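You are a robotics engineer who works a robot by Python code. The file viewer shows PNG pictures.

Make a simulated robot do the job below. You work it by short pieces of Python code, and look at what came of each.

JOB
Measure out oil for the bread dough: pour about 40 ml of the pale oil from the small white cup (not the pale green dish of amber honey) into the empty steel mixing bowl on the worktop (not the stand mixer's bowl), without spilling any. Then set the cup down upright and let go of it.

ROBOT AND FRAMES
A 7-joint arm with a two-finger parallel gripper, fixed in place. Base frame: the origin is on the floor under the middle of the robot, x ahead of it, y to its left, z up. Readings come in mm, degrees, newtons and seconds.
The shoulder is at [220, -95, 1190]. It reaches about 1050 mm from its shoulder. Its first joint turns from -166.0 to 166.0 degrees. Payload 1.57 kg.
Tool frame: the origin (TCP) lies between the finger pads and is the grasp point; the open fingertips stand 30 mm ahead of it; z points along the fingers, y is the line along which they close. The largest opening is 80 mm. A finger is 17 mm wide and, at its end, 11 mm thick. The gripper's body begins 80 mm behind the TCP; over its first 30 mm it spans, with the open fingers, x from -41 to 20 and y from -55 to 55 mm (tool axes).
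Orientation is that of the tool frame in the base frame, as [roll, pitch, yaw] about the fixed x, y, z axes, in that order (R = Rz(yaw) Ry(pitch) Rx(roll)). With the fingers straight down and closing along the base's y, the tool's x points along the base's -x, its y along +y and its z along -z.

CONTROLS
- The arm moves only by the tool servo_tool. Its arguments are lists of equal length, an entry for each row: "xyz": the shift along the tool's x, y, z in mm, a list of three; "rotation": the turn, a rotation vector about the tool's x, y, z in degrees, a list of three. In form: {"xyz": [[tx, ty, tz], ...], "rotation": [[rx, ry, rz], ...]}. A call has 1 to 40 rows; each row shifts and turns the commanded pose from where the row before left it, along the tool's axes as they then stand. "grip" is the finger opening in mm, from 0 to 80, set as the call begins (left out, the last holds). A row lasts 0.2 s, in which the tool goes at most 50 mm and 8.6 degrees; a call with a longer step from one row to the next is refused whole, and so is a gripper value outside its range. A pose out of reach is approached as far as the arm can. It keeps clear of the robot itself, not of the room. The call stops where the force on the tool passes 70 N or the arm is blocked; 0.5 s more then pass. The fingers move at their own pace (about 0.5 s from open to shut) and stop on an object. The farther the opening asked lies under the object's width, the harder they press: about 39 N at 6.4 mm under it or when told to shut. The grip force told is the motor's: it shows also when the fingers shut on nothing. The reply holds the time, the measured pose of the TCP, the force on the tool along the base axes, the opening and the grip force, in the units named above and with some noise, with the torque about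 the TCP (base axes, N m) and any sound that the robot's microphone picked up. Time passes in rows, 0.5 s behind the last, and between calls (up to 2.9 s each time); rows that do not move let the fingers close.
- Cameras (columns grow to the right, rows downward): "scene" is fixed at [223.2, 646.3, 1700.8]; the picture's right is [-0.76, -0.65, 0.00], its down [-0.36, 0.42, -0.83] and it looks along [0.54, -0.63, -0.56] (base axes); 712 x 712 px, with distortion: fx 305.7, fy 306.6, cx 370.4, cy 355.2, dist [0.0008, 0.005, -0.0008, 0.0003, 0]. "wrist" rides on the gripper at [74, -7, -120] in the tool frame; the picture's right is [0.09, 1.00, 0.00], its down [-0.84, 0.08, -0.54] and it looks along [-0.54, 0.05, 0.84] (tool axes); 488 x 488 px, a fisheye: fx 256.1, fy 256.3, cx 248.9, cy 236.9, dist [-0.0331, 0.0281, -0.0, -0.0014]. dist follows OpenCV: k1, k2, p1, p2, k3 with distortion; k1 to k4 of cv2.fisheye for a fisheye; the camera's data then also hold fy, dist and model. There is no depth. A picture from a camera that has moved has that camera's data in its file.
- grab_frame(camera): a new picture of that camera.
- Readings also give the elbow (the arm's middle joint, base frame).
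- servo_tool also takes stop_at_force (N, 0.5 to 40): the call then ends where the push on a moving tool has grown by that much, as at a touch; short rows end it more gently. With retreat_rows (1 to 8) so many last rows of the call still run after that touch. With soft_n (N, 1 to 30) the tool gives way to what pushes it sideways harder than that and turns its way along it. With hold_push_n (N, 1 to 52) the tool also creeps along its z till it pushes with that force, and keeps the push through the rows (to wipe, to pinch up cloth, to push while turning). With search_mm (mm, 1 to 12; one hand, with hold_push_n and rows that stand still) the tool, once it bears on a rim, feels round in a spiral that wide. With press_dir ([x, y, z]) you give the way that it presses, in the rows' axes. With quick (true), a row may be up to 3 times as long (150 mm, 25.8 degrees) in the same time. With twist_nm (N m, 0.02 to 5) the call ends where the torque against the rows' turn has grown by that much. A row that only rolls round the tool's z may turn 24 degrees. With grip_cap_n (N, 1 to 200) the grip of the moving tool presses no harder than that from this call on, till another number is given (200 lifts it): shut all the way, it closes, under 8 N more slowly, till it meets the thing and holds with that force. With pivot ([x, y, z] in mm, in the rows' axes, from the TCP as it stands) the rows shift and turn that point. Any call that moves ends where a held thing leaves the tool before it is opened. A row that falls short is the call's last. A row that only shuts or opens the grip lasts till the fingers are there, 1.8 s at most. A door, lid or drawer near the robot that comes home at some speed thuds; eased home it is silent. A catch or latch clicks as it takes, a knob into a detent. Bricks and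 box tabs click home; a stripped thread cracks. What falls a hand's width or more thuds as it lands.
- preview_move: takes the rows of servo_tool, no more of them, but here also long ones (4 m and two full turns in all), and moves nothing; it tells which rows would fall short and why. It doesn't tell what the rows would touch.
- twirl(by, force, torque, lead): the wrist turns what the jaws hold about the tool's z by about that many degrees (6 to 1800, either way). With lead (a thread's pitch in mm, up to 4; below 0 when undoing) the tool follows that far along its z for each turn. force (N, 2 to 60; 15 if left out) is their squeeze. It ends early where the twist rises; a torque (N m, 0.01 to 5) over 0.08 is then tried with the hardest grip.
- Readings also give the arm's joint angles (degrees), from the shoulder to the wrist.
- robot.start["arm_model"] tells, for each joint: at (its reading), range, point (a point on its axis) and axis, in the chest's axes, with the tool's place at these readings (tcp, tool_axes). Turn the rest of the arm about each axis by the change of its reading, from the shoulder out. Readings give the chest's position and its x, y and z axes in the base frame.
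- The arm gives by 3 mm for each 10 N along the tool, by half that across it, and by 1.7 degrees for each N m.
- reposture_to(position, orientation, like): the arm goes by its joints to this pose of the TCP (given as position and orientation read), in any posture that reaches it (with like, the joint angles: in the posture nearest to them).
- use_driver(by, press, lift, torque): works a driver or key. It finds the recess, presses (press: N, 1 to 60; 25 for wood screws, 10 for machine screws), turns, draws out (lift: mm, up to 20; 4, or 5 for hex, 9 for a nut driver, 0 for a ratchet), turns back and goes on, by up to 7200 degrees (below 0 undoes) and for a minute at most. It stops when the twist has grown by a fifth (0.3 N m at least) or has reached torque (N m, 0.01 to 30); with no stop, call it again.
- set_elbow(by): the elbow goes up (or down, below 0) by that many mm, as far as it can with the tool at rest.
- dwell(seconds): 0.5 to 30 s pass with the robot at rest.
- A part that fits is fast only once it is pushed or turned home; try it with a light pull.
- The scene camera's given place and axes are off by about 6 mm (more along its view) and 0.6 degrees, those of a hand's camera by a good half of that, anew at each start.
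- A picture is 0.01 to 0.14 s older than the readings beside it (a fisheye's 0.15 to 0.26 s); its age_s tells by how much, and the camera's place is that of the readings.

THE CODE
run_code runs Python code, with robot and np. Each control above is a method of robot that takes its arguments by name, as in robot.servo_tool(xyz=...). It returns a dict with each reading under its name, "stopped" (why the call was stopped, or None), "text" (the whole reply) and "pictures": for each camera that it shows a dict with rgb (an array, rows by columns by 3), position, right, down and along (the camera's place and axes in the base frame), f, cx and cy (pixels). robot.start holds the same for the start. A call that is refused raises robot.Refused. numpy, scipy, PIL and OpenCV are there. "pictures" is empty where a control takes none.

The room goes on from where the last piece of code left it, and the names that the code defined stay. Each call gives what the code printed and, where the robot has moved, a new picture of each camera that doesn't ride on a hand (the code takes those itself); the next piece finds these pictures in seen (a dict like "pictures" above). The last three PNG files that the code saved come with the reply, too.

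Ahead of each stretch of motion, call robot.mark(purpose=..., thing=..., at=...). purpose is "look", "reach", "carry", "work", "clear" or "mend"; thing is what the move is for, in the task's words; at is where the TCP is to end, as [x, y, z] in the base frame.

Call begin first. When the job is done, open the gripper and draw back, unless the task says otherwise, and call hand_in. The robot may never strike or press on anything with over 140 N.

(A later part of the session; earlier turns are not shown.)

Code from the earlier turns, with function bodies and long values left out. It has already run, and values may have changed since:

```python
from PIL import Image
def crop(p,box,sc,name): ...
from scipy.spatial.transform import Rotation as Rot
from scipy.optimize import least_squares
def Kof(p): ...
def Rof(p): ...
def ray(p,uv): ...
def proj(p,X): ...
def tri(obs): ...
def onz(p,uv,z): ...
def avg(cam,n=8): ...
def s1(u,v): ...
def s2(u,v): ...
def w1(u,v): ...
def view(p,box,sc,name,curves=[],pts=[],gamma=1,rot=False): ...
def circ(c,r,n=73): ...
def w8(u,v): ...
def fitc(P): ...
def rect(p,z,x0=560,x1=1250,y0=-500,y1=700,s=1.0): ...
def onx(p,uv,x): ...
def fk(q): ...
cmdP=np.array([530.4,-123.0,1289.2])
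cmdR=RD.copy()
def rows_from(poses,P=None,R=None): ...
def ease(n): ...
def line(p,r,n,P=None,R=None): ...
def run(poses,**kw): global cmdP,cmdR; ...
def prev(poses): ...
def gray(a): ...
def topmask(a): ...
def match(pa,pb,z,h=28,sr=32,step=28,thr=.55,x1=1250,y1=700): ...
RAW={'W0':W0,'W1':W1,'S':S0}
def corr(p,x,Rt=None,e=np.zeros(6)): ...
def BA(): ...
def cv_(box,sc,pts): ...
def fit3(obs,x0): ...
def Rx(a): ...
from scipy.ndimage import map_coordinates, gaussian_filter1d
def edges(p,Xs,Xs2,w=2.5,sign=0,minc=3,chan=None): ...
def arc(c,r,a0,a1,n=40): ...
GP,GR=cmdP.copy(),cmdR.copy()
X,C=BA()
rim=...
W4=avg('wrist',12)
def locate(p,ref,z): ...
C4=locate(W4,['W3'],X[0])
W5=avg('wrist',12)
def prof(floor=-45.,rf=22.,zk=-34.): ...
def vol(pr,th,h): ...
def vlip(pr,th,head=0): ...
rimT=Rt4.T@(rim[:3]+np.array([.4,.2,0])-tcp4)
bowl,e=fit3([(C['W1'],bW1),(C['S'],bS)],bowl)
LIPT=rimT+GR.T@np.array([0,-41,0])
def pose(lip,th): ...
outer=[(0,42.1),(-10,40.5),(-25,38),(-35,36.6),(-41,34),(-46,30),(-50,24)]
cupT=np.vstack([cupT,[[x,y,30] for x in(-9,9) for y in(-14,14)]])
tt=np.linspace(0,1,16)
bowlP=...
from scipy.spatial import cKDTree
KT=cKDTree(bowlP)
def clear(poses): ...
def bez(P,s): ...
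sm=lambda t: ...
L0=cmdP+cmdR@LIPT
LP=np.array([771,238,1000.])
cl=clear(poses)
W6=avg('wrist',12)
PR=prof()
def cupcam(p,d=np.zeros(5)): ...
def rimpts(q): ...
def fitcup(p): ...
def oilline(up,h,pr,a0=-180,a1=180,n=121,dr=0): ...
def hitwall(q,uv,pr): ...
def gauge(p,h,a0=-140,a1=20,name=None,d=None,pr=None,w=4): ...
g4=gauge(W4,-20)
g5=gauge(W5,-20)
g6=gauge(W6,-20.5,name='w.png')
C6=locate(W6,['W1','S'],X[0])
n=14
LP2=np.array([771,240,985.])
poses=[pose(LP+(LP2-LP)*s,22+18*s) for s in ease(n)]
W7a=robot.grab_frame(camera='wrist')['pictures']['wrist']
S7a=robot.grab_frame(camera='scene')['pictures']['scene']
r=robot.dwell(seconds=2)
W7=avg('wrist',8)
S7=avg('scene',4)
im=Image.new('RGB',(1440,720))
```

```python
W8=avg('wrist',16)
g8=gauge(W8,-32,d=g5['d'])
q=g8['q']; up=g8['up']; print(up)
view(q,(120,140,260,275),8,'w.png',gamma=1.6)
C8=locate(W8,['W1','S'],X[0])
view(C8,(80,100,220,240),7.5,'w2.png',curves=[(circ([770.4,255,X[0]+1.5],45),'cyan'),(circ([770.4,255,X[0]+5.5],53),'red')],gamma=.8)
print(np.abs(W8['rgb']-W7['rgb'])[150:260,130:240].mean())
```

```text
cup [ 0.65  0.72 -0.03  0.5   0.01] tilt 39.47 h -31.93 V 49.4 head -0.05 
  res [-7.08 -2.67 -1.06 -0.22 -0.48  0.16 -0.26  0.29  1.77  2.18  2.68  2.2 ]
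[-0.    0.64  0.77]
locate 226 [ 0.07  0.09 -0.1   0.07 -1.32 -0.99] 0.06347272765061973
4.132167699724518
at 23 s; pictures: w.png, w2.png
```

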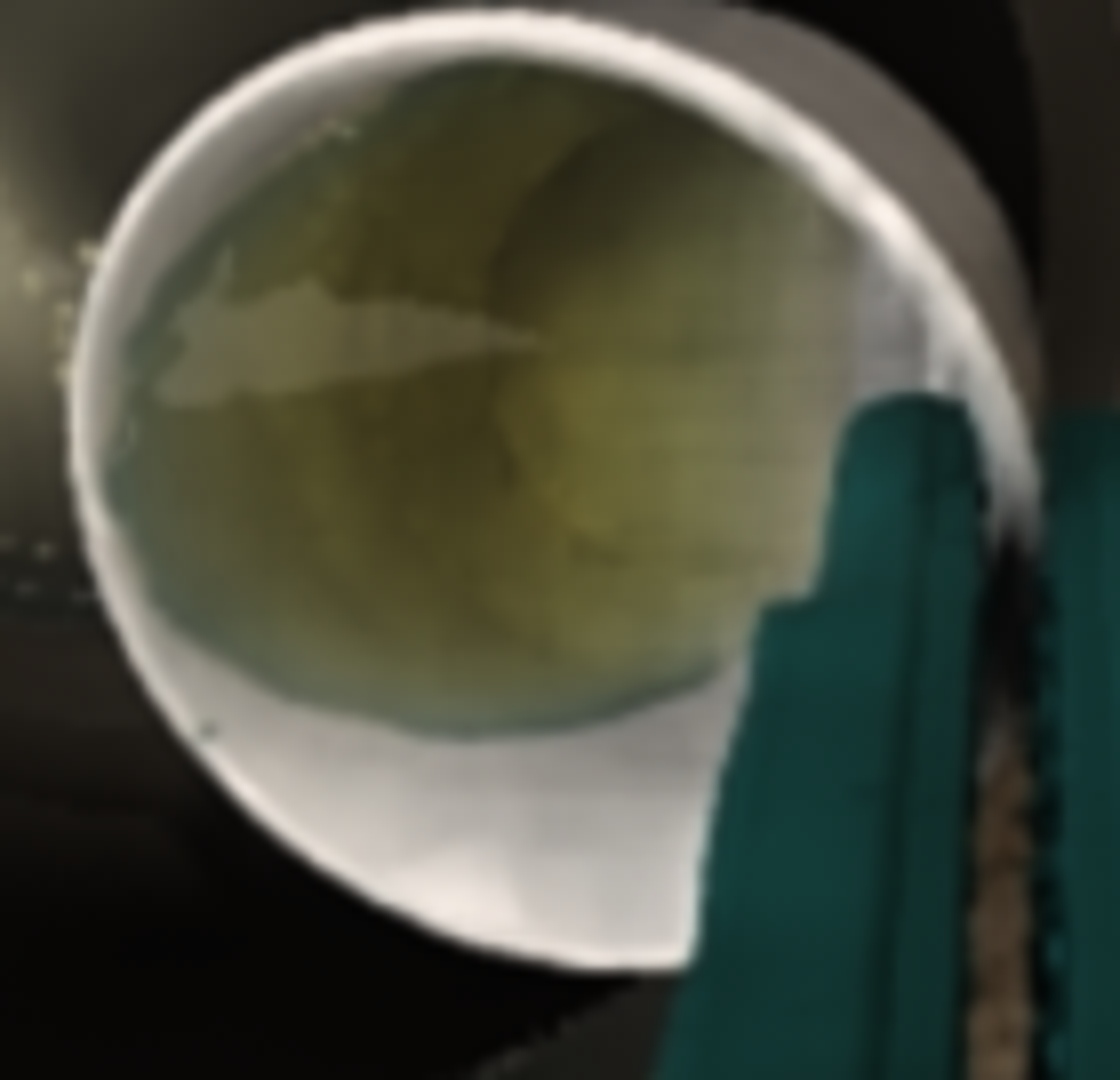

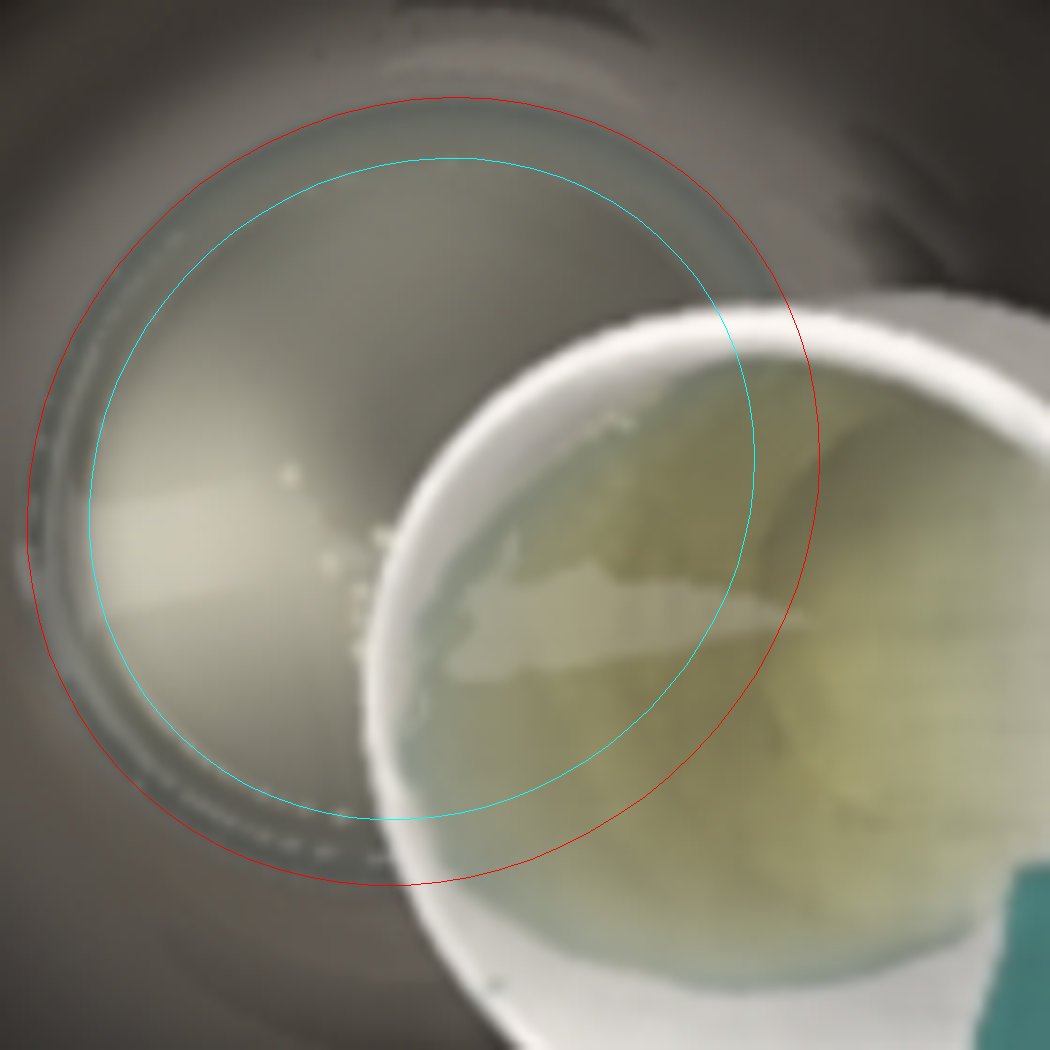

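```python
def refr(q,uv,up,h,n,zf):
    d=ray(q,uv); o=q['position']; t=(h*up[2]-o@up)/(d@up); P=o+d*t[:,None]
    c=-(d@up); k=np.sqrt(1-(1-c*c)/n**2); e=d/n+(c/n-k)[:,None]*up
    return P+e*((zf-P[:,2])/e[:,2])[:,None]
f45=cv_((140,135),9,[(540,178),(460,190),(400,230),(350,290),(318,370),(312,450),(325,520),(352,580),(440,660),(520,700),(620,715),(700,692)])
f8=cv_((120,140),8,[(640,112),(580,145),(530,195),(495,255),(487,300)]); f8x=cv_((120,140),8,[(925,280),(928,340),(928,385)])
f6=cv_((115,125),7,[(540,225),(500,255),(465,305),(452,350)])
for n_ in (1.33,1.47):
    for zf in (-42,-44,-46,-48):
        print(n_,zf,fitc(refr(q,f45,g5['up'],-20.3,n_,zf))[:2],'W6',np.hypot(*refr(q,f6,g6['up'],-21,n_,zf)[:,:2].T).mean().round(1),'W8',np.hypot(*refr(q,f8,up,-31.3,n_,zf)[:,:2].T).mean().round(1),'bare',np.hypot(*onz(q,f8x,zf)[:,:2].T))
# shoreline on the floor
def shore(p,zf=-45,x=0):
    ys=np.arange(-5,24,1.); a=np.asarray(p['rgb'],float); o=[]
    for y in ys:
        u=proj(q,[[xx,y,zf] for xx in np.arange(x+2,x+12)]); c=[map_coordinates(a[...,k],[u[:,1],u[:,0]],order=1).mean() for k in range(3)]; o.append((c[0]+c[1])/2/c[2])
    return np.array(o)
print(np.arange(-5,24)); print(shore(W7a)); print(shore(W7)); print(shore(W8))
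# pool
a=W8['rgb']; ch=100*a[...,0]/(a[...,1]+1)
pe=edges(C8,arc([770.4,255,913.7],53,120,350,80),arc([770.4,255,913.7],54,120,350,80),w=2,sign=1,minc=.5,chan=ch)[0]
pe2=edges(C8,arc([770.4,255,913.7],53,120,350,80),arc([770.4,255,913.7],54,120,350,80),w=2,sign=1,minc=2)[0]
fe=edges(C6,arc([770.4,255,909.7],45,120,290,60),arc([770.4,255,909.7],46,120,290,60),w=1.5,sign=0,minc=2)[0]
fe1=edges(C['W1'],circ([770.4,255,909.7],45),circ([770.4,255,909.7],46),w=2,sign=0,minc=2)[0]
fl,e=fit3([(C6,fe),(C['W1'],fe1)],[770.4,255,909.7,45]); print('floor',fl,e)
for z in (912,913,914,915,916): print(z,fitc(onz(C8,pe,z)),fitc(onz(C8,pe2,z)))
view(C['W2'],(385,0,488,110),9,'w.png',gamma=.7)
view(C['S'],(275,400,355,475),12,'s.png',gamma=.7)
```

```text
1.33 -42 (array([-1.01,  1.46]), np.float64(23.792918615263154)) W6 23.1 W8 23.2 bare [26.18 25.2  25.15]
1.33 -44 (array([-0.42,  1.02]), np.float64(23.98486900697704)) W6 23.4 W8 23.5 bare [25.58 24.73 24.82]
1.33 -46 (array([0.17, 0.58]), np.float64(24.17682763495597)) W6 23.7 W8 23.9 bare [24.98 24.28 24.52]
1.33 -48 (array([0.76, 0.15]), np.float64(24.3687943147214)) W6 24.1 W8 24.4 bare [24.4  23.85 24.25]
1.47 -42 (array([-1.71,  2.  ]), np.float64(23.554457883943073)) W6 23.5 W8 23.7 bare [26.18 25.2  25.15]
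1.47 -44 (array([-1.18,  1.61]), np.float64(23.724639628792936)) W6 23.8 W8 24.1 bare [25.58 24.73 24.82]
1.47 -46 (array([-0.66,  1.22]), np.float64(23.89483114648872)) W6 24.1 W8 24.6 bare [24.98 24.28 24.52]
1.47 -48 (array([-0.13,  0.83]), np.float64(24.065032243085128)) W6 24.4 W8 25.1 bare [24.4  23.85 24.25]
[-5 -4 -3 -2 -1  0  1  2  3  4  5  6  7  8  9 10 11 12 13 14 15 16 17 18 19 20 21 22 23]
[1.52 1.5  1.48 1.45 1.43 1.42 1.4  1.38 1.37 1.35 1.33 1.32 1.3  1.28 1.26 1.24 1.22 1.2  1.19 1.17 1.15 1.1  1.03 0.96 0.91 0.88 0.87 0.86 0.86]
[1.46 1.44 1.42 1.4  1.39 1.37 1.35 1.33 1.31 1.29 1.27 1.26 1.24 1.23 1.21 1.2  1.18 1.17 1.16 1.14 1.12 1.07 1.   0.93 0.89 0.88 0.86 0.85 0.85]
[1.46 1.44 1.42 1.4  1.39 1.37 1.35 1.33 1.31 1.29 1.27 1.25 1.24 1.22 1.21 1.19 1.18 1.17 1.16 1.14 1.12 1.07 1.   0.93 0.89 0.87 0.86 0.85 0.85]
floor [770.37 254.18 909.45  44.83] 0.2767645804575026
912 (array([771.06, 254.45]), np.float64(53.66923770610444), np.float64(0.3076145149691458)) (array([770.56, 255.01]), np.float64(53.06069345526997), np.float64(0.2533432364744747))
913 (array([770.75, 254.35]), np.float64(53.446394566263386), np.float64(0.30633725098502185)) (array([770.25, 254.9 ]), np.float64(52.84037708714652), np.float64(0.25229131539850386))
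914 (array([770.44, 254.24]), np.float64(53.22355142642008), np.float64(0.30505998700091824)) (array([769.94, 254.79]), np.float64(52.62006071900532), np.float64(0.2512393943225618))
915 (array([770.13, 254.13]), np.float64(53.00070828658074), np.float64(0.30378272301679493)) (array([769.63, 254.68]), np.float64(52.3997443508856), np.float64(0.25018747324658014))
916 (array([769.81, 254.02]), np.float64(52.777865146732395), np.float64(0.3025054590326789)) (array([769.32, 254.57]), np.float64(52.17942798274641), np.float64(0.24913555217062944))
at 23 s; pictures: w.png, s.png
```

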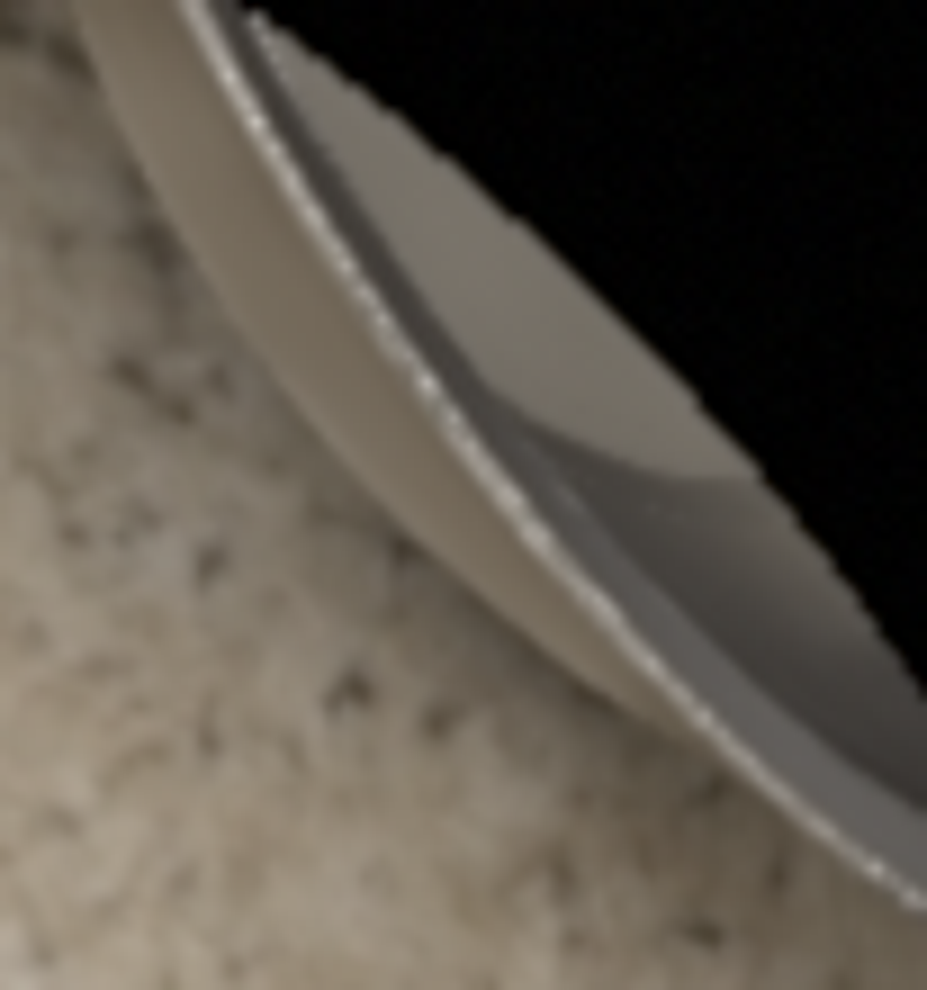

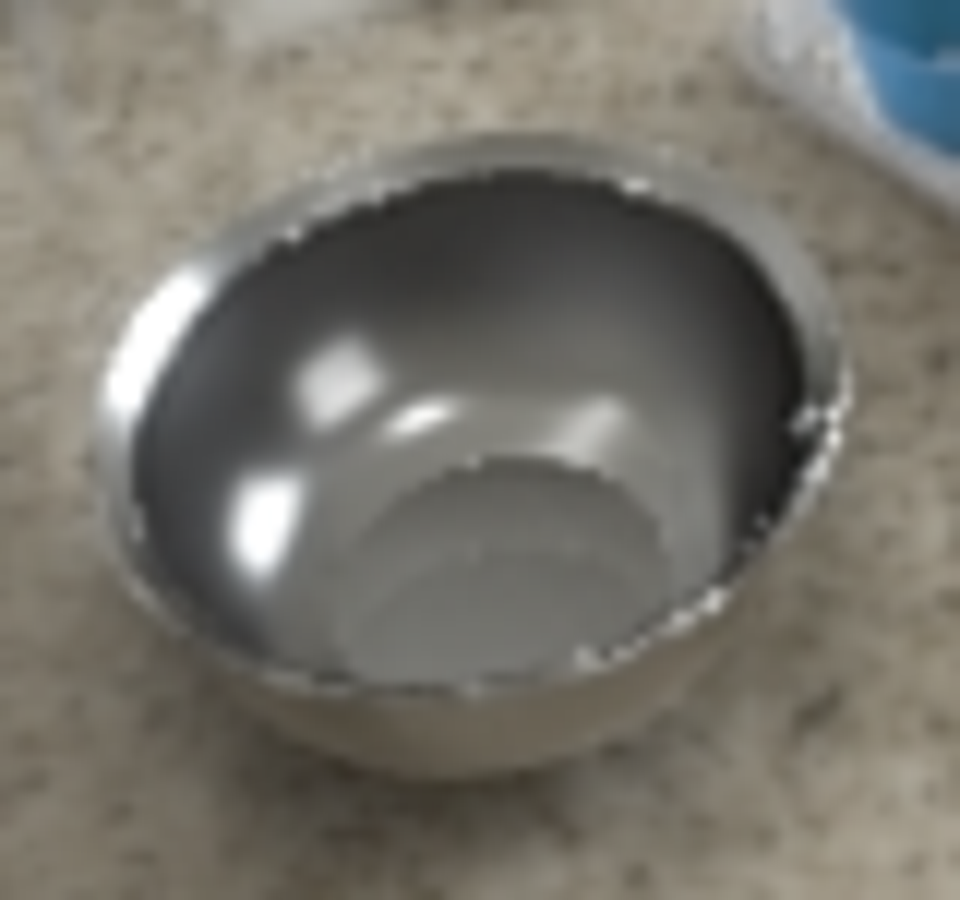

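```python
PR=prof(-46.3,24.3,-35)
poses=[pose(LP2,40+3.7*s) for s in ease(4)]
robot.mark(purpose='work',thing='pour about 40 ml of oil into the steel mixing bowl',at=poses[-1][0].tolist())
r=run(poses+[poses[-1]]*15)
W9=avg('wrist',12)
g9=gauge(W9,-36.5,d=g5['d'],name='w.png')
print(shore(W9))
C9=locate(W9,['W1','S'],X[0])
def pool(c,r0,a0=120,a1=350):
    a=c['rgb']; ch=100*a[...,0]/(a[...,1]+1)
    pe=edges(c,arc([770.4,254.5,914.7],r0,a0,a1,80),arc([770.4,254.5,914.7],r0+1,a0,a1,80),w=2,sign=1,minc=.5,chan=ch)[0]
    pe2=edges(c,arc([770.4,254.5,914.7],r0,a0,a1,80),arc([770.4,254.5,914.7],r0+1,a0,a1,80),w=2,sign=1,minc=2)[0]
    for z in (913,914,915,916): print(z,*fitc(onz(c,pe,z)),*fitc(onz(c,pe2,z)))
    return pe,pe2
p9=pool(C9,54.5)
print('V0',vol(PR,0,-20.1),vol(PR,0,-20.8),'left at lip',vlip(PR,g9['th']+.25,.3))
view(C9,(70,100,260,270),5.5,'w2.png',gamma=.8)
```

```text
cmd [ 770.73  291.41 1051.25]
time: 26.9
position: [770.0, 294.3, 1052.5]
orientation: [145.9, 0.0, 179.9]
wrist_force: [0.2, 0.9, -2.0]
mean force: [0.13, -0.04, -1.67]
wrist_torque: [0.01, 0.02, -0.02]
grip_width: 4.1
grip_force: 39.1
joint angles: [-3.7, 45.0, 31.9, 96.0, 8.9, 34.3, 1.4]
elbow: [548.7, -53.7, 1472.5]
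joints allow a turn about the tool's z of: [220.0, -220.0]
chest position: [221.2, 0.4, 1189.5]
chest axes: [[1.0, 0.0, -0.0011], [0.0, 1.0, 0.0001], [0.0011, -0.0001, 1.0]]
cup [ 0.65  0.72 -0.03  0.5   0.01] tilt 42.86 h -35.54 V 45.6 head 0.28 
  res [-1.43 -3.16 -1.6  -1.5  -1.33  0.    0.09  0.1  -0.    1.35  2.06 -0.55]
[1.37 1.35 1.33 1.31 1.29 1.27 1.25 1.23 1.22 1.2  1.19 1.17 1.16 1.15 1.12 1.09 1.06 1.03 1.03 1.03 1.02 1.01 0.97 0.93 0.89 0.88 0.87 0.86 0.85]
locate 207 [ 0.18  0.   -0.03 -1.18 -2.14 -0.74] 0.06186122343360978
913 [770.92 254.58] 56.1716375261932 0.20082516713023574 [770.57 255.32] 55.69030065604145 0.26889933119481674
914 [770.6  254.42] 55.93606264057741 0.19998293842087442 [770.25 255.17] 55.456744420457916 0.26777161030258756
915 [770.29 254.27] 55.700487754966254 0.19914070971151396 [769.94 255.02] 55.223188184877564 0.2666438894103591
916 [769.97 254.12] 55.4649128693363 0.19829848100216416 [769.62 254.86] 54.98963194928556 0.2655161685181243
V0 86.85617559814418 84.84631950110742 left at lip 45.10332702587509
at 27 s; pictures: scene, w.png, w2.png
```

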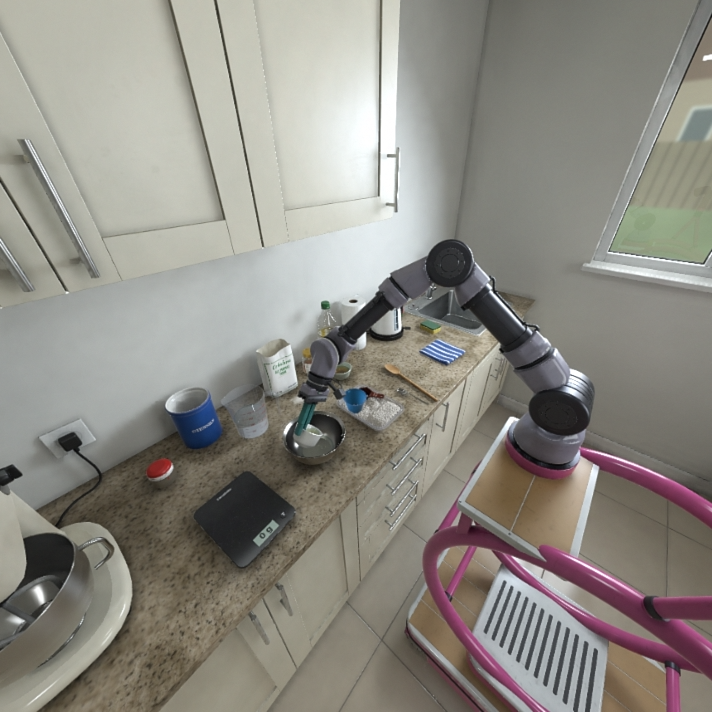

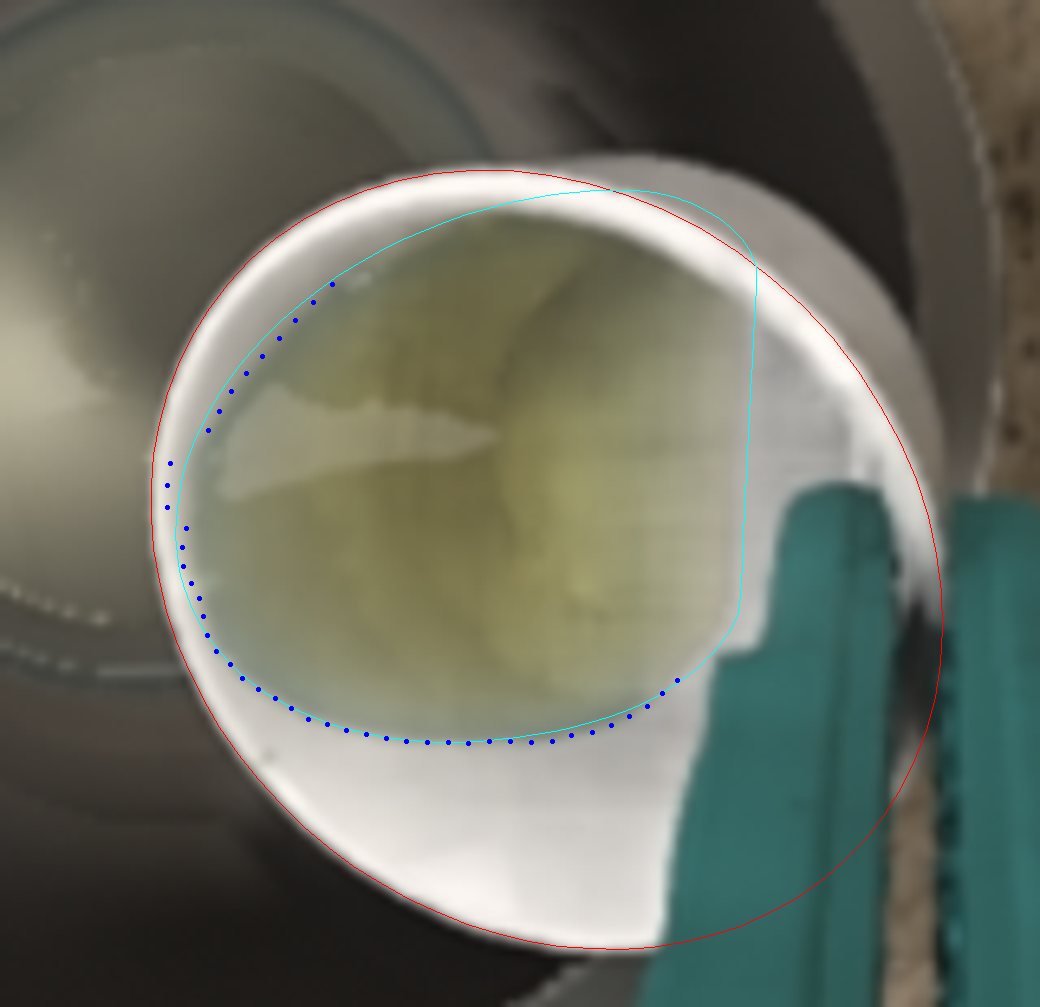

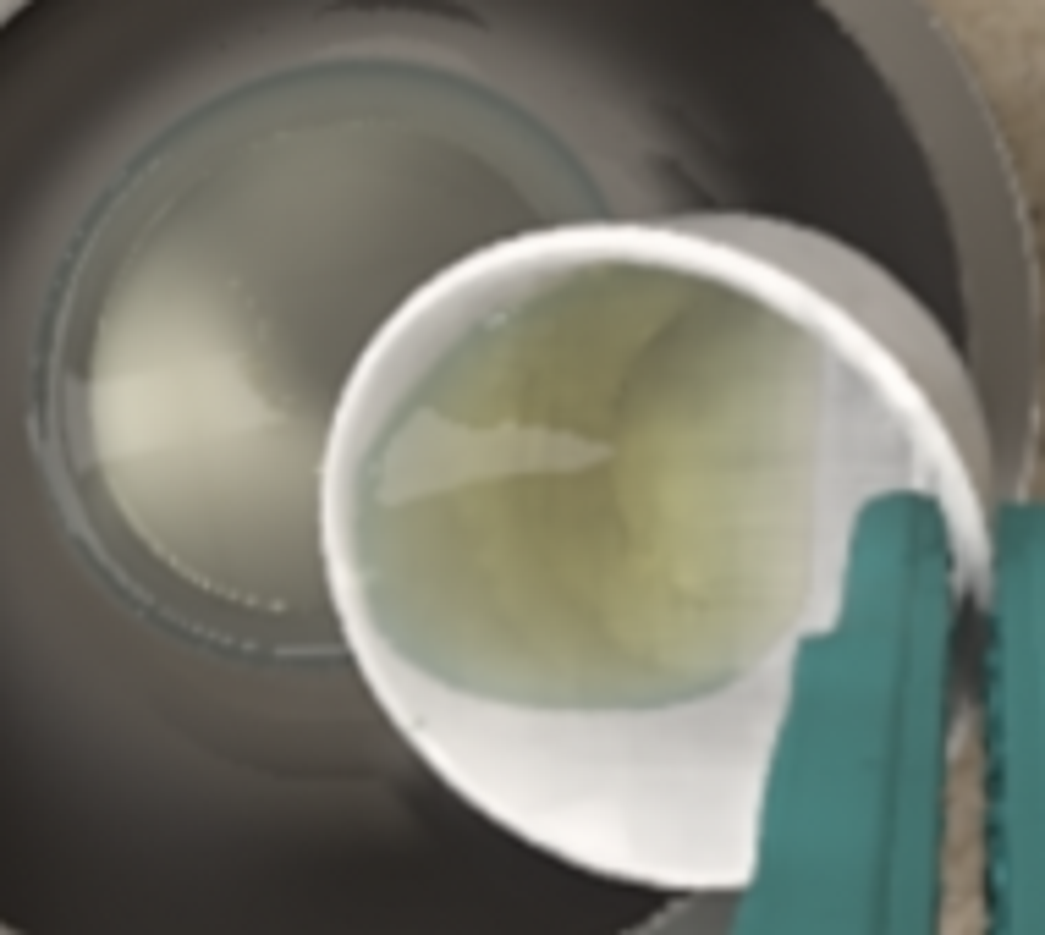

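```python
n=13; LP3=np.array([775,228,1056.])
poses=[pose(LP2+(LP3-LP2)*sm((k/n-.1)/.9),43.7*(1-s)) for k,s in zip(range(1,n+1),ease(n))]
cl=clear(poses); print(cl.round()); assert cl.min()>18
robot.mark(purpose='work',thing='end the pour: right the white cup over the steel mixing bowl',at=poses[-1][0].tolist())
r=run(poses+[poses[-1]]*6)
W10=avg('wrist',12)
g5b=gauge(W5,-20,d=g5['d'])
g10=gauge(W10,-32,d=g5['d'],name='w.png')
C10=locate(W10,['W1','S'],X[0])
view(C10,(40,60,300,300),4,'w2.png',gamma=.8)
for g in (g4,g5b,g10):
    s=least_squares(lambda x:np.linalg.norm(onz(g['q'],g['uv'],x[0])[:,:2],axis=1)-x[1],[-25,35],loss='soft_l1',f_scale=.2); print(s.x,s.fun.std())
```

```text
[29. 29. 29. 29. 31. 33. 36. 40. 45. 49. 52. 54. 55.]
cmd [ 774.73  310.94 1068.37]
time: 30.8
position: [772.8, 312.4, 1070.5]
orientation: [-170.5, -0.2, 179.8]
wrist_force: [-0.2, 0.7, -1.9]
mean force: [0.13, 0.08, -1.73]
wrist_torque: [0.05, 0.0, -0.03]
grip_width: 4.1
grip_force: 39.1
joint angles: [-39.1, 48.8, -0.6, 70.4, -29.9, 79.3, 19.4]
elbow: [492.9, 125.7, 1446.3]
joints allow a turn about the tool's z of: [240.0, -210.0]
chest position: [221.2, 1.0, 1189.5]
chest axes: [[1.0, 0.0, -0.0011], [0.0, 1.0, -0.0004], [0.0011, 0.0004, 1.0]]
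cup [ 0.65  0.72 -0.03  0.5   0.01] tilt 0.44 h -20.81 V 84.4 head -20.51 
  res [-0.27 -0.19  0.15  0.13  0.12 -0.11  0.1   0.1  -0.61 -0.1   0.42 -0.22]
cup [ 0.65  0.72 -0.03  0.5   0.01] tilt 0.66 h -29.00 V 53.8 head -28.55 
  res [-1.74 -0.61 -0.48 -0.14 -1.61  0.12  0.11  0.22  0.21 -0.22  0.11  0.23]
locate 593 [ 0.03 -0.07 -0.04 -0.38 -0.2  -1.55] 0.07128688850421838
[-19.    35.02] 0.3972835008695359
[-20.71  35.05] 0.26481513767629433
[-28.14  33.22] 0.33704641426684384
at 31 s; pictures: scene, w.png, w2.png
```

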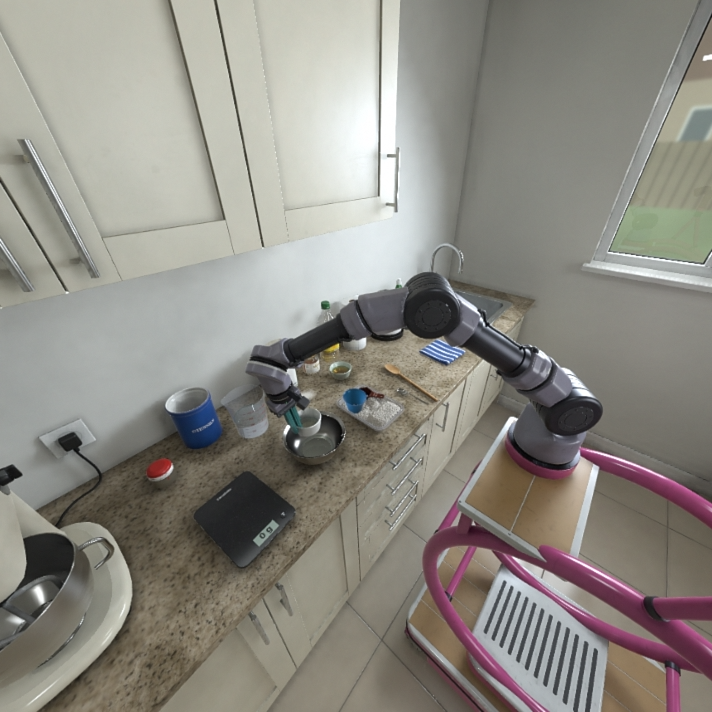

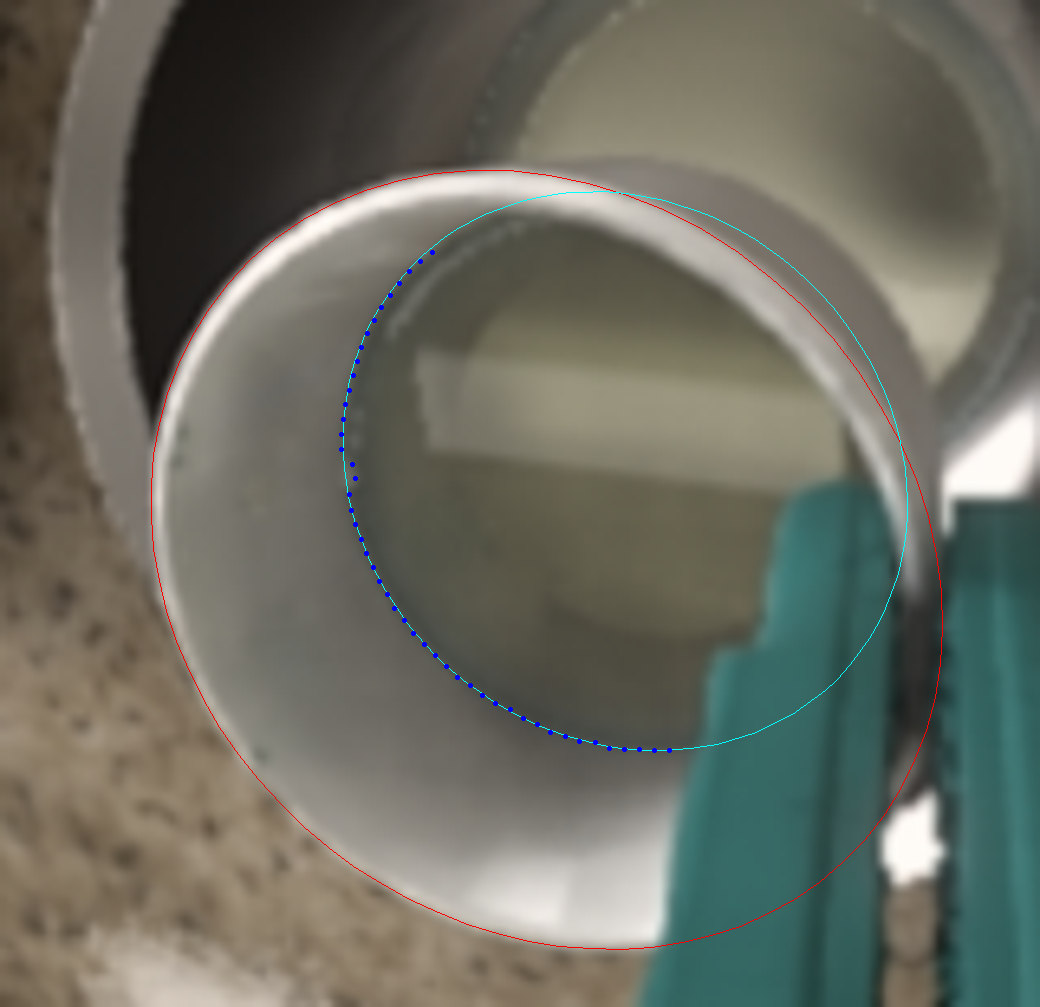

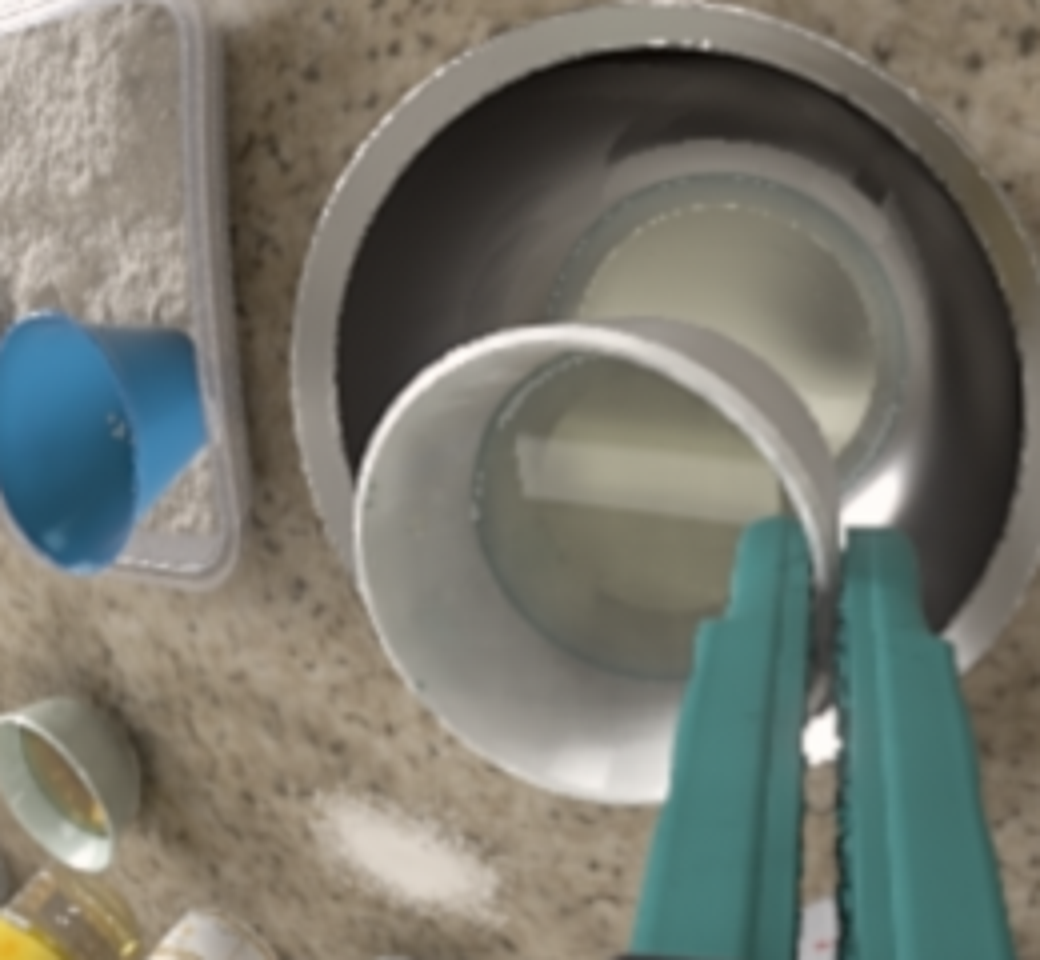

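```python
r=robot.dwell(seconds=3); print(r['text'])
W11=avg('wrist',16)
g11=gauge(W11,-30,d=g5['d'],name='w.png')
print(fitcup(W11))
C11=locate(W11,['W1','S'],X[0])
p11=pool(C11,55.5,70,235)
for k in (0,1): print(fit3([(C9,p9[k]),(C11,p11[k])],[770,254,914,55]))
S11=avg('scene',16)
im=Image.new('RGB',(1500,1450))
for i,p in enumerate((W4,W5,W10,W11)): im.paste(view(p,(115,125,265,270),5,None),(750*(i%2),725*(i//2)))
im.save('w2.png')
```

```text
time: 33.8
position: [772.8, 312.4, 1070.5]
orientation: [-170.5, -0.2, 179.8]
wrist_force: [0.6, 0.0, -1.8]
mean force: [-0.05, 0.09, -1.39]
wrist_torque: [0.09, -0.03, 0.0]
grip_width: 4.1
grip_force: 38.8
joint angles: [-39.1, 48.8, -0.6, 70.4, -29.9, 79.3, 19.4]
elbow: [492.9, 125.7, 1446.3]
chest position: [221.2, 1.0, 1189.5]
chest axes: [[1.0, 0.0, -0.0011], [0.0, 1.0, -0.0004], [0.0011, 0.0004, 1.0]]
cup [ 0.65  0.72 -0.03  0.5   0.01] tilt 0.66 h -29.00 V 53.8 head -28.55 
  res [-1.46 -0.61 -0.32 -0.14 -1.61  0.12  0.11  0.11  0.11 -0.   -0.    0.23]
[ 0.7   0.65 -0.1   0.5   0.28]
locate 594 [ 0.03 -0.06 -0.04 -0.36 -0.21 -1.46] 0.07095124349928028
913 [770.97 254.35] 54.874801022084775 0.19810747098669615 [771.09 253.93] 55.21779188143653 0.23845769468657385
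914 [770.72 254.62] 54.678752394566224 0.19739970171804264 [770.84 254.2 ] 55.020517866566784 0.23760576806648187
915 [770.47 254.88] 54.48270376704993 0.1966919324493815 [770.59 254.47] 54.82324385169025 0.23675384144638104
916 [770.22 255.15] 54.28665513954006 0.19598416318071737 [770.34 254.74] 54.62596983682863 0.23590191482628523
(array([770.87, 254.12, 913.98,  55.49]), np.float64(0.5643582302105341))
(array([769.86, 254.68, 916.06,  54.71]), np.float64(0.44910306004300415))
at 34 s; pictures: scene, w.png, w2.png
```

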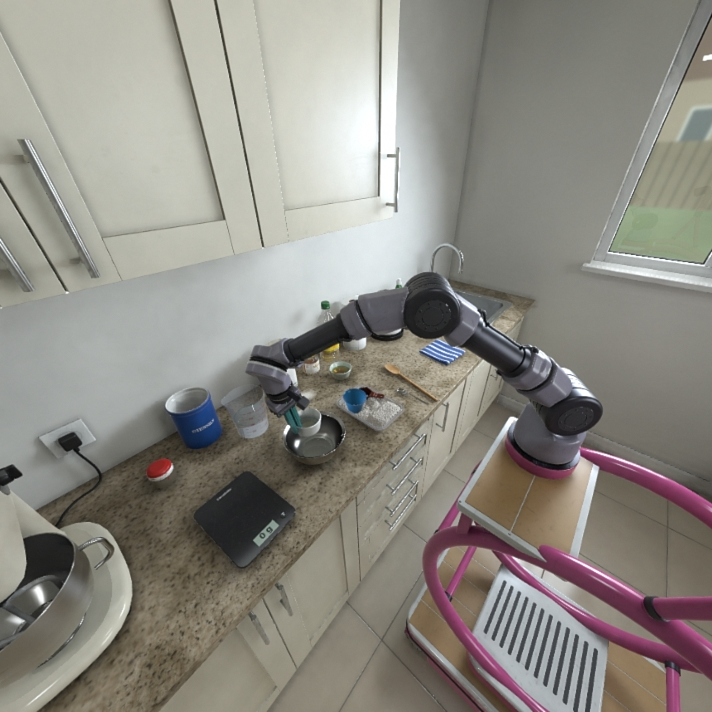

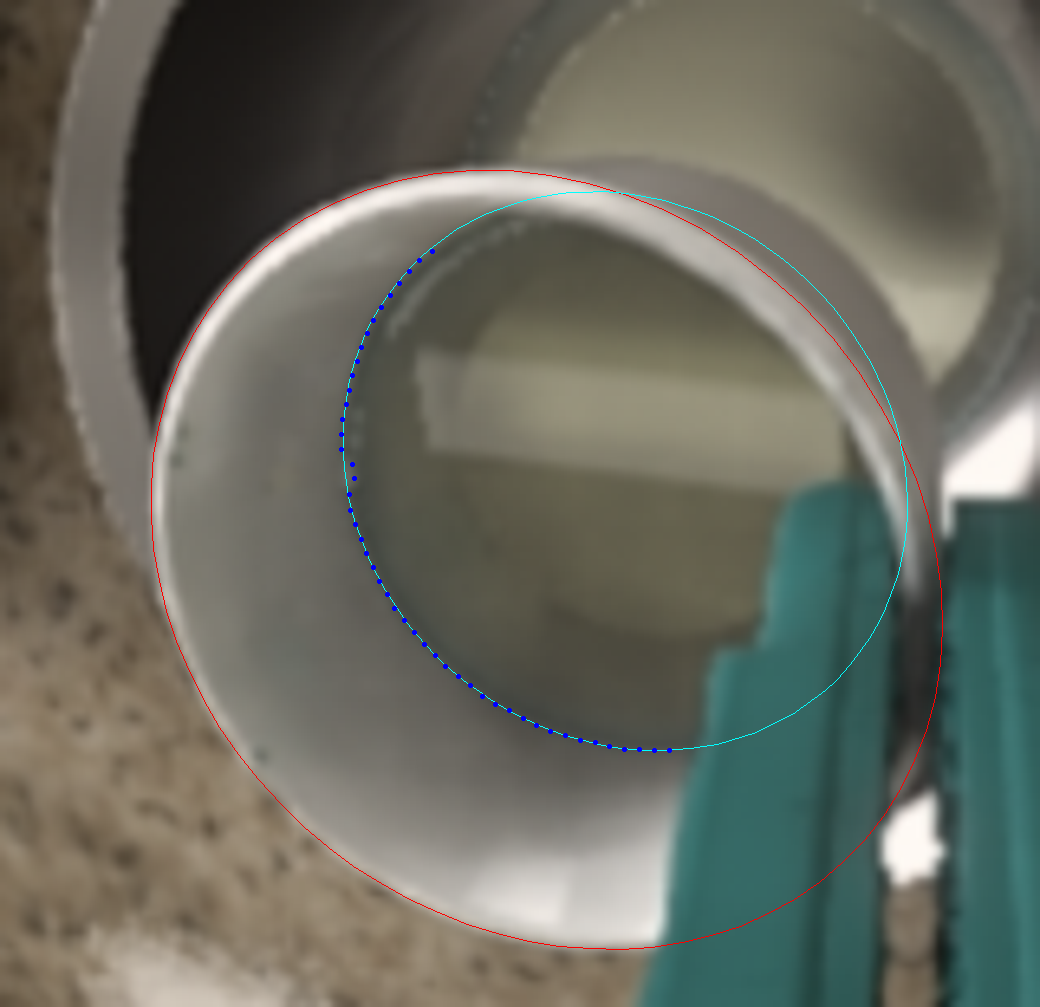

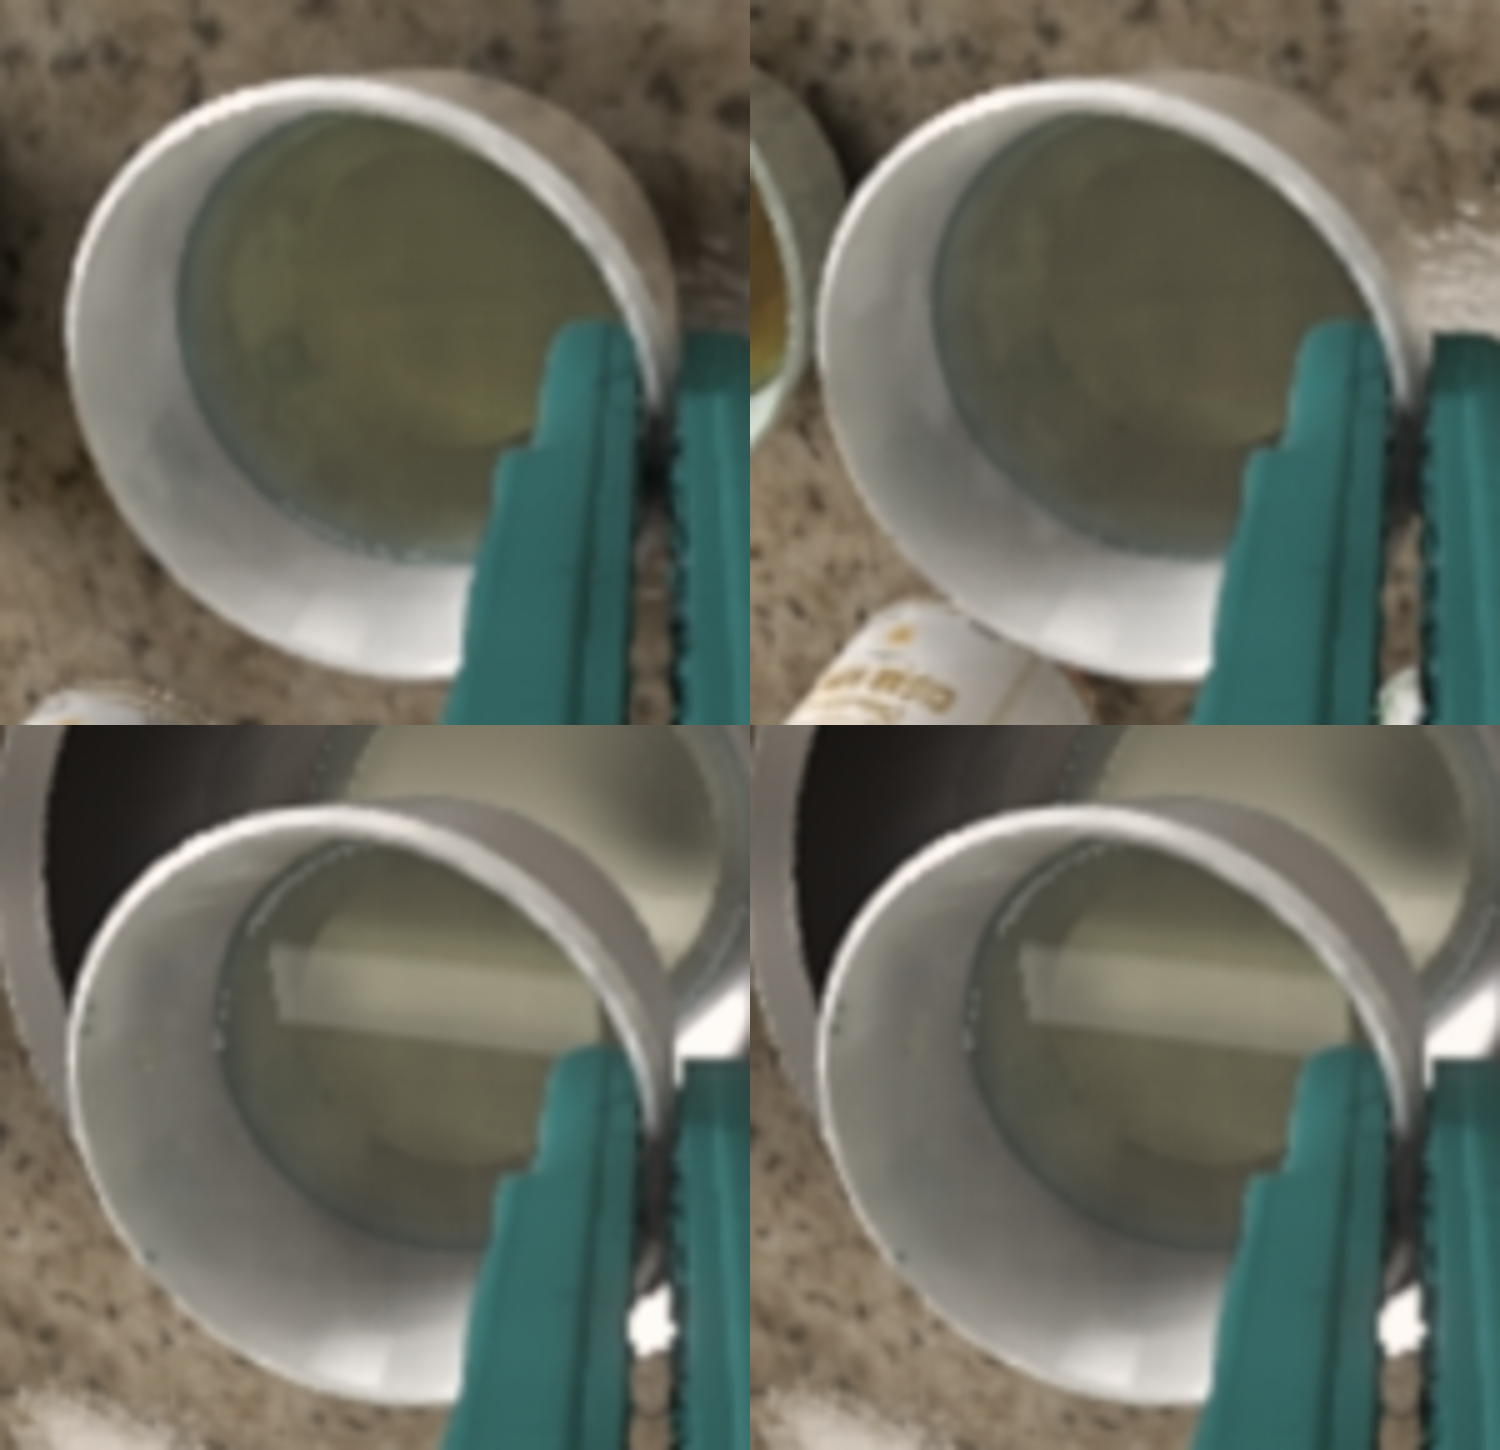

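```python
C4keep=C4
for nme in ('W3','W2'):
    C4=C[nme]; g=gauge(RAW[nme],-20)
C4=C4keep
for p,h in ((W4,-20),(W5,-20),(W6,-22),(W8,-32),(W9,-36),(W11,-29)): g=gauge(p,h)
for pr,men in ((prof(-46.3,24.3,-35),0),(prof(-46.3,24.3,-35),1.5),(prof(-44.5,24.3,-34),0),(prof(-44.5,24.3,-34),1.2)):
    V0=vol(pr,0,-20.1-men); V1=vol(pr,0,-29.05-men)
    V0=vol(pr,1,-20.1-men); V1=vol(pr,1,-29.05-men)
    hd=least_squares(lambda x:vlip(pr,43.4,x[0])-V1,[1.]).x[0]
    print(round(V0-V1,1),'head',round(hd,2),[(t,round(float(V0-vlip(pr,t-.2,hd)),1)) for t in (40,46,46.5,47,47.5)])
```

```text
cup [ 0.11  0.13 -0.01  0.14  0.15] tilt 0.35 h -20.74 V 84.7 head -20.50 
  res [-0.76 -0.54 -0.29  0.13 -0.12 -0.    0.11 -0.    0.21  0.63  0.75]
cup [ 0.07  0.03 -0.09  0.06 -0.03] tilt 0.11 h -20.68 V 84.8 head -20.60 
  res [-0.98 -0.72 -0.39  0.    0.    0.14  0.28 -0.    0.14  0.28  0.58]
cup [0.44 0.7  0.01 0.52 0.03] tilt 0.54 h -19.46 V 89.8 head -19.09 
  res [-0.53 -0.37  0.15 -0.25  0.11 -0.    0.21  0.1   0.3   1.01  0.21  0.32]
cup [ 0.65  0.72 -0.03  0.5   0.01] tilt 0.44 h -20.81 V 84.4 head -20.51 
  res [-0.27 -0.19  0.15  0.13  0.12 -0.11  0.1   0.1  -0.61 -0.1   0.42 -0.22]
cup [0.66 0.87 0.11 0.49 0.24] tilt 21.35 h -22.11 V 81.2 head -6.50 
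  res [-1.91 -0.36 -0.27 -0.22 -0.1  -0.45 -0.09  0.09  0.29 -0.1   0.68  0.5 ]
cup [0.61 1.07 0.26 0.38 0.15] tilt 39.59 h -31.95 V 53.2 head 0.04 
  res [-6.47 -2.28 -0.79 -1.13  0.08  0.47 -0.33  0.    0.96  1.98  2.15  2.  ]
cup [ 0.51  1.28  0.49  0.52 -0.01] tilt 42.85 h -35.68 V 45.2 head 0.16 
  res [-0.58 -2.48 -0.99 -0.51 -0.46  0.39  0.35  0.2   0.    1.68  0.95]
cup [ 0.7   0.65 -0.1   0.5   0.28] tilt 0.58 h -29.11 V 53.4 head -28.72 
  res [-0.87 -0.41 -0.16  0.   -1.49  0.23  0.11  0.11  0.11 -0.   -0.    0.23]
33.6 head 2.68 [(40, 23.6), (46, 39.6), (46.5, 40.8), (47, 42.0), (47.5, 43.1)]
33.1 head 1.32 [(40, 23.5), (46, 38.9), (46.5, 40.0), (47, 41.1), (47.5, 42.2)]
33.6 head 2.33 [(40, 24.3), (46, 39.2), (46.5, 40.2), (47, 41.3), (47.5, 42.4)]
33.2 head 1.19 [(40, 24.3), (46, 38.5), (46.5, 39.6), (47, 40.6), (47.5, 41.6)]
at 34 s; pictures: none, as the robot has not moved
```

```python
n=20
poses=[pose(LP3+(LP2-LP3)*sm(k/n/.75),47*s) for k,s in zip(range(1,n+1),ease(n))]
cl=clear(poses); print(cl.round()); assert cl.min()>18
robot.mark(purpose='work',thing='top up the oil in the steel mixing bowl to about 40 ml',at=poses[-1][0].tolist())
r=run(poses+[poses[-1]]*15)
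W12=avg('wrist',12)
g12=gauge(W12,-41,d=g5['d'],name='w.png')
print(shore(W12))
C12=locate(W12,['W1','S'],X[0])
p12=pool(C12,57)
view(C12,(70,100,260,270),5.5,'w2.png',gamma=.8)
```

```text
[55. 53. 51. 48. 44. 41. 38. 35. 32. 30. 28. 27. 26. 27. 28. 29. 30. 31. 32. 32.]
cmd [ 770.73  287.51 1054.1 ]
time: 40.9
position: [769.8, 288.7, 1056.1]
orientation: [142.7, -0.1, 179.8]
wrist_force: [-0.5, -0.6, -0.7]
mean force: [0.04, 0.09, -1.57]
wrist_torque: [0.03, 0.01, -0.03]
grip_width: 4.1
grip_force: 39.1
joint angles: [0.1, 45.8, 35.5, 97.4, 11.7, 32.7, -1.9]
elbow: [555.7, -73.9, 1468.9]
joints allow a turn about the tool's z of: [220.0, -220.0]
chest position: [221.2, 0.3, 1189.5]
chest axes: [[1.0, 0.0, -0.0011], [0.0, 1.0, 0.0002], [0.0011, -0.0002, 1.0]]
cup [ 0.65  0.72 -0.03  0.5   0.01] tilt 46.10 h -40.84 V 35.7 head -0.43 
  res [-5.02 -2.87 -2.32  0.2   0.55 -0.61  0.    0.09  0.67  1.99  2.35 -1.12 -0.35]
[1.28 1.26 1.24 1.22 1.2  1.18 1.17 1.15 1.13 1.11 1.07 1.04 1.03 1.03 1.03 1.03 1.03 1.03 1.03 1.03 1.02 1.   0.97 0.93 0.9  0.88 0.86 0.86 0.85]
locate 193 [ 0.19 -0.02 -0.08 -0.96 -1.98 -0.36] 0.0638172910639554
913 [771.12 254.81] 58.863411608751925 0.2658137953387941 [771.55 255.44] 58.58906583813477 0.23656554880382927
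914 [770.8  254.61] 58.61574118322653 0.26469537195821147 [771.23 255.24] 58.34254973465876 0.2355701887229465
915 [770.48 254.42] 58.36807075768675 0.26357694857763875 [770.91 255.05] 58.09603363115939 0.23457482864211338
916 [770.17 254.22] 58.120400332155 0.26245852519704477 [770.6  254.85] 57.849517527679204 0.233579468561238
at 45 s; pictures: scene, w.png, w2.png
```

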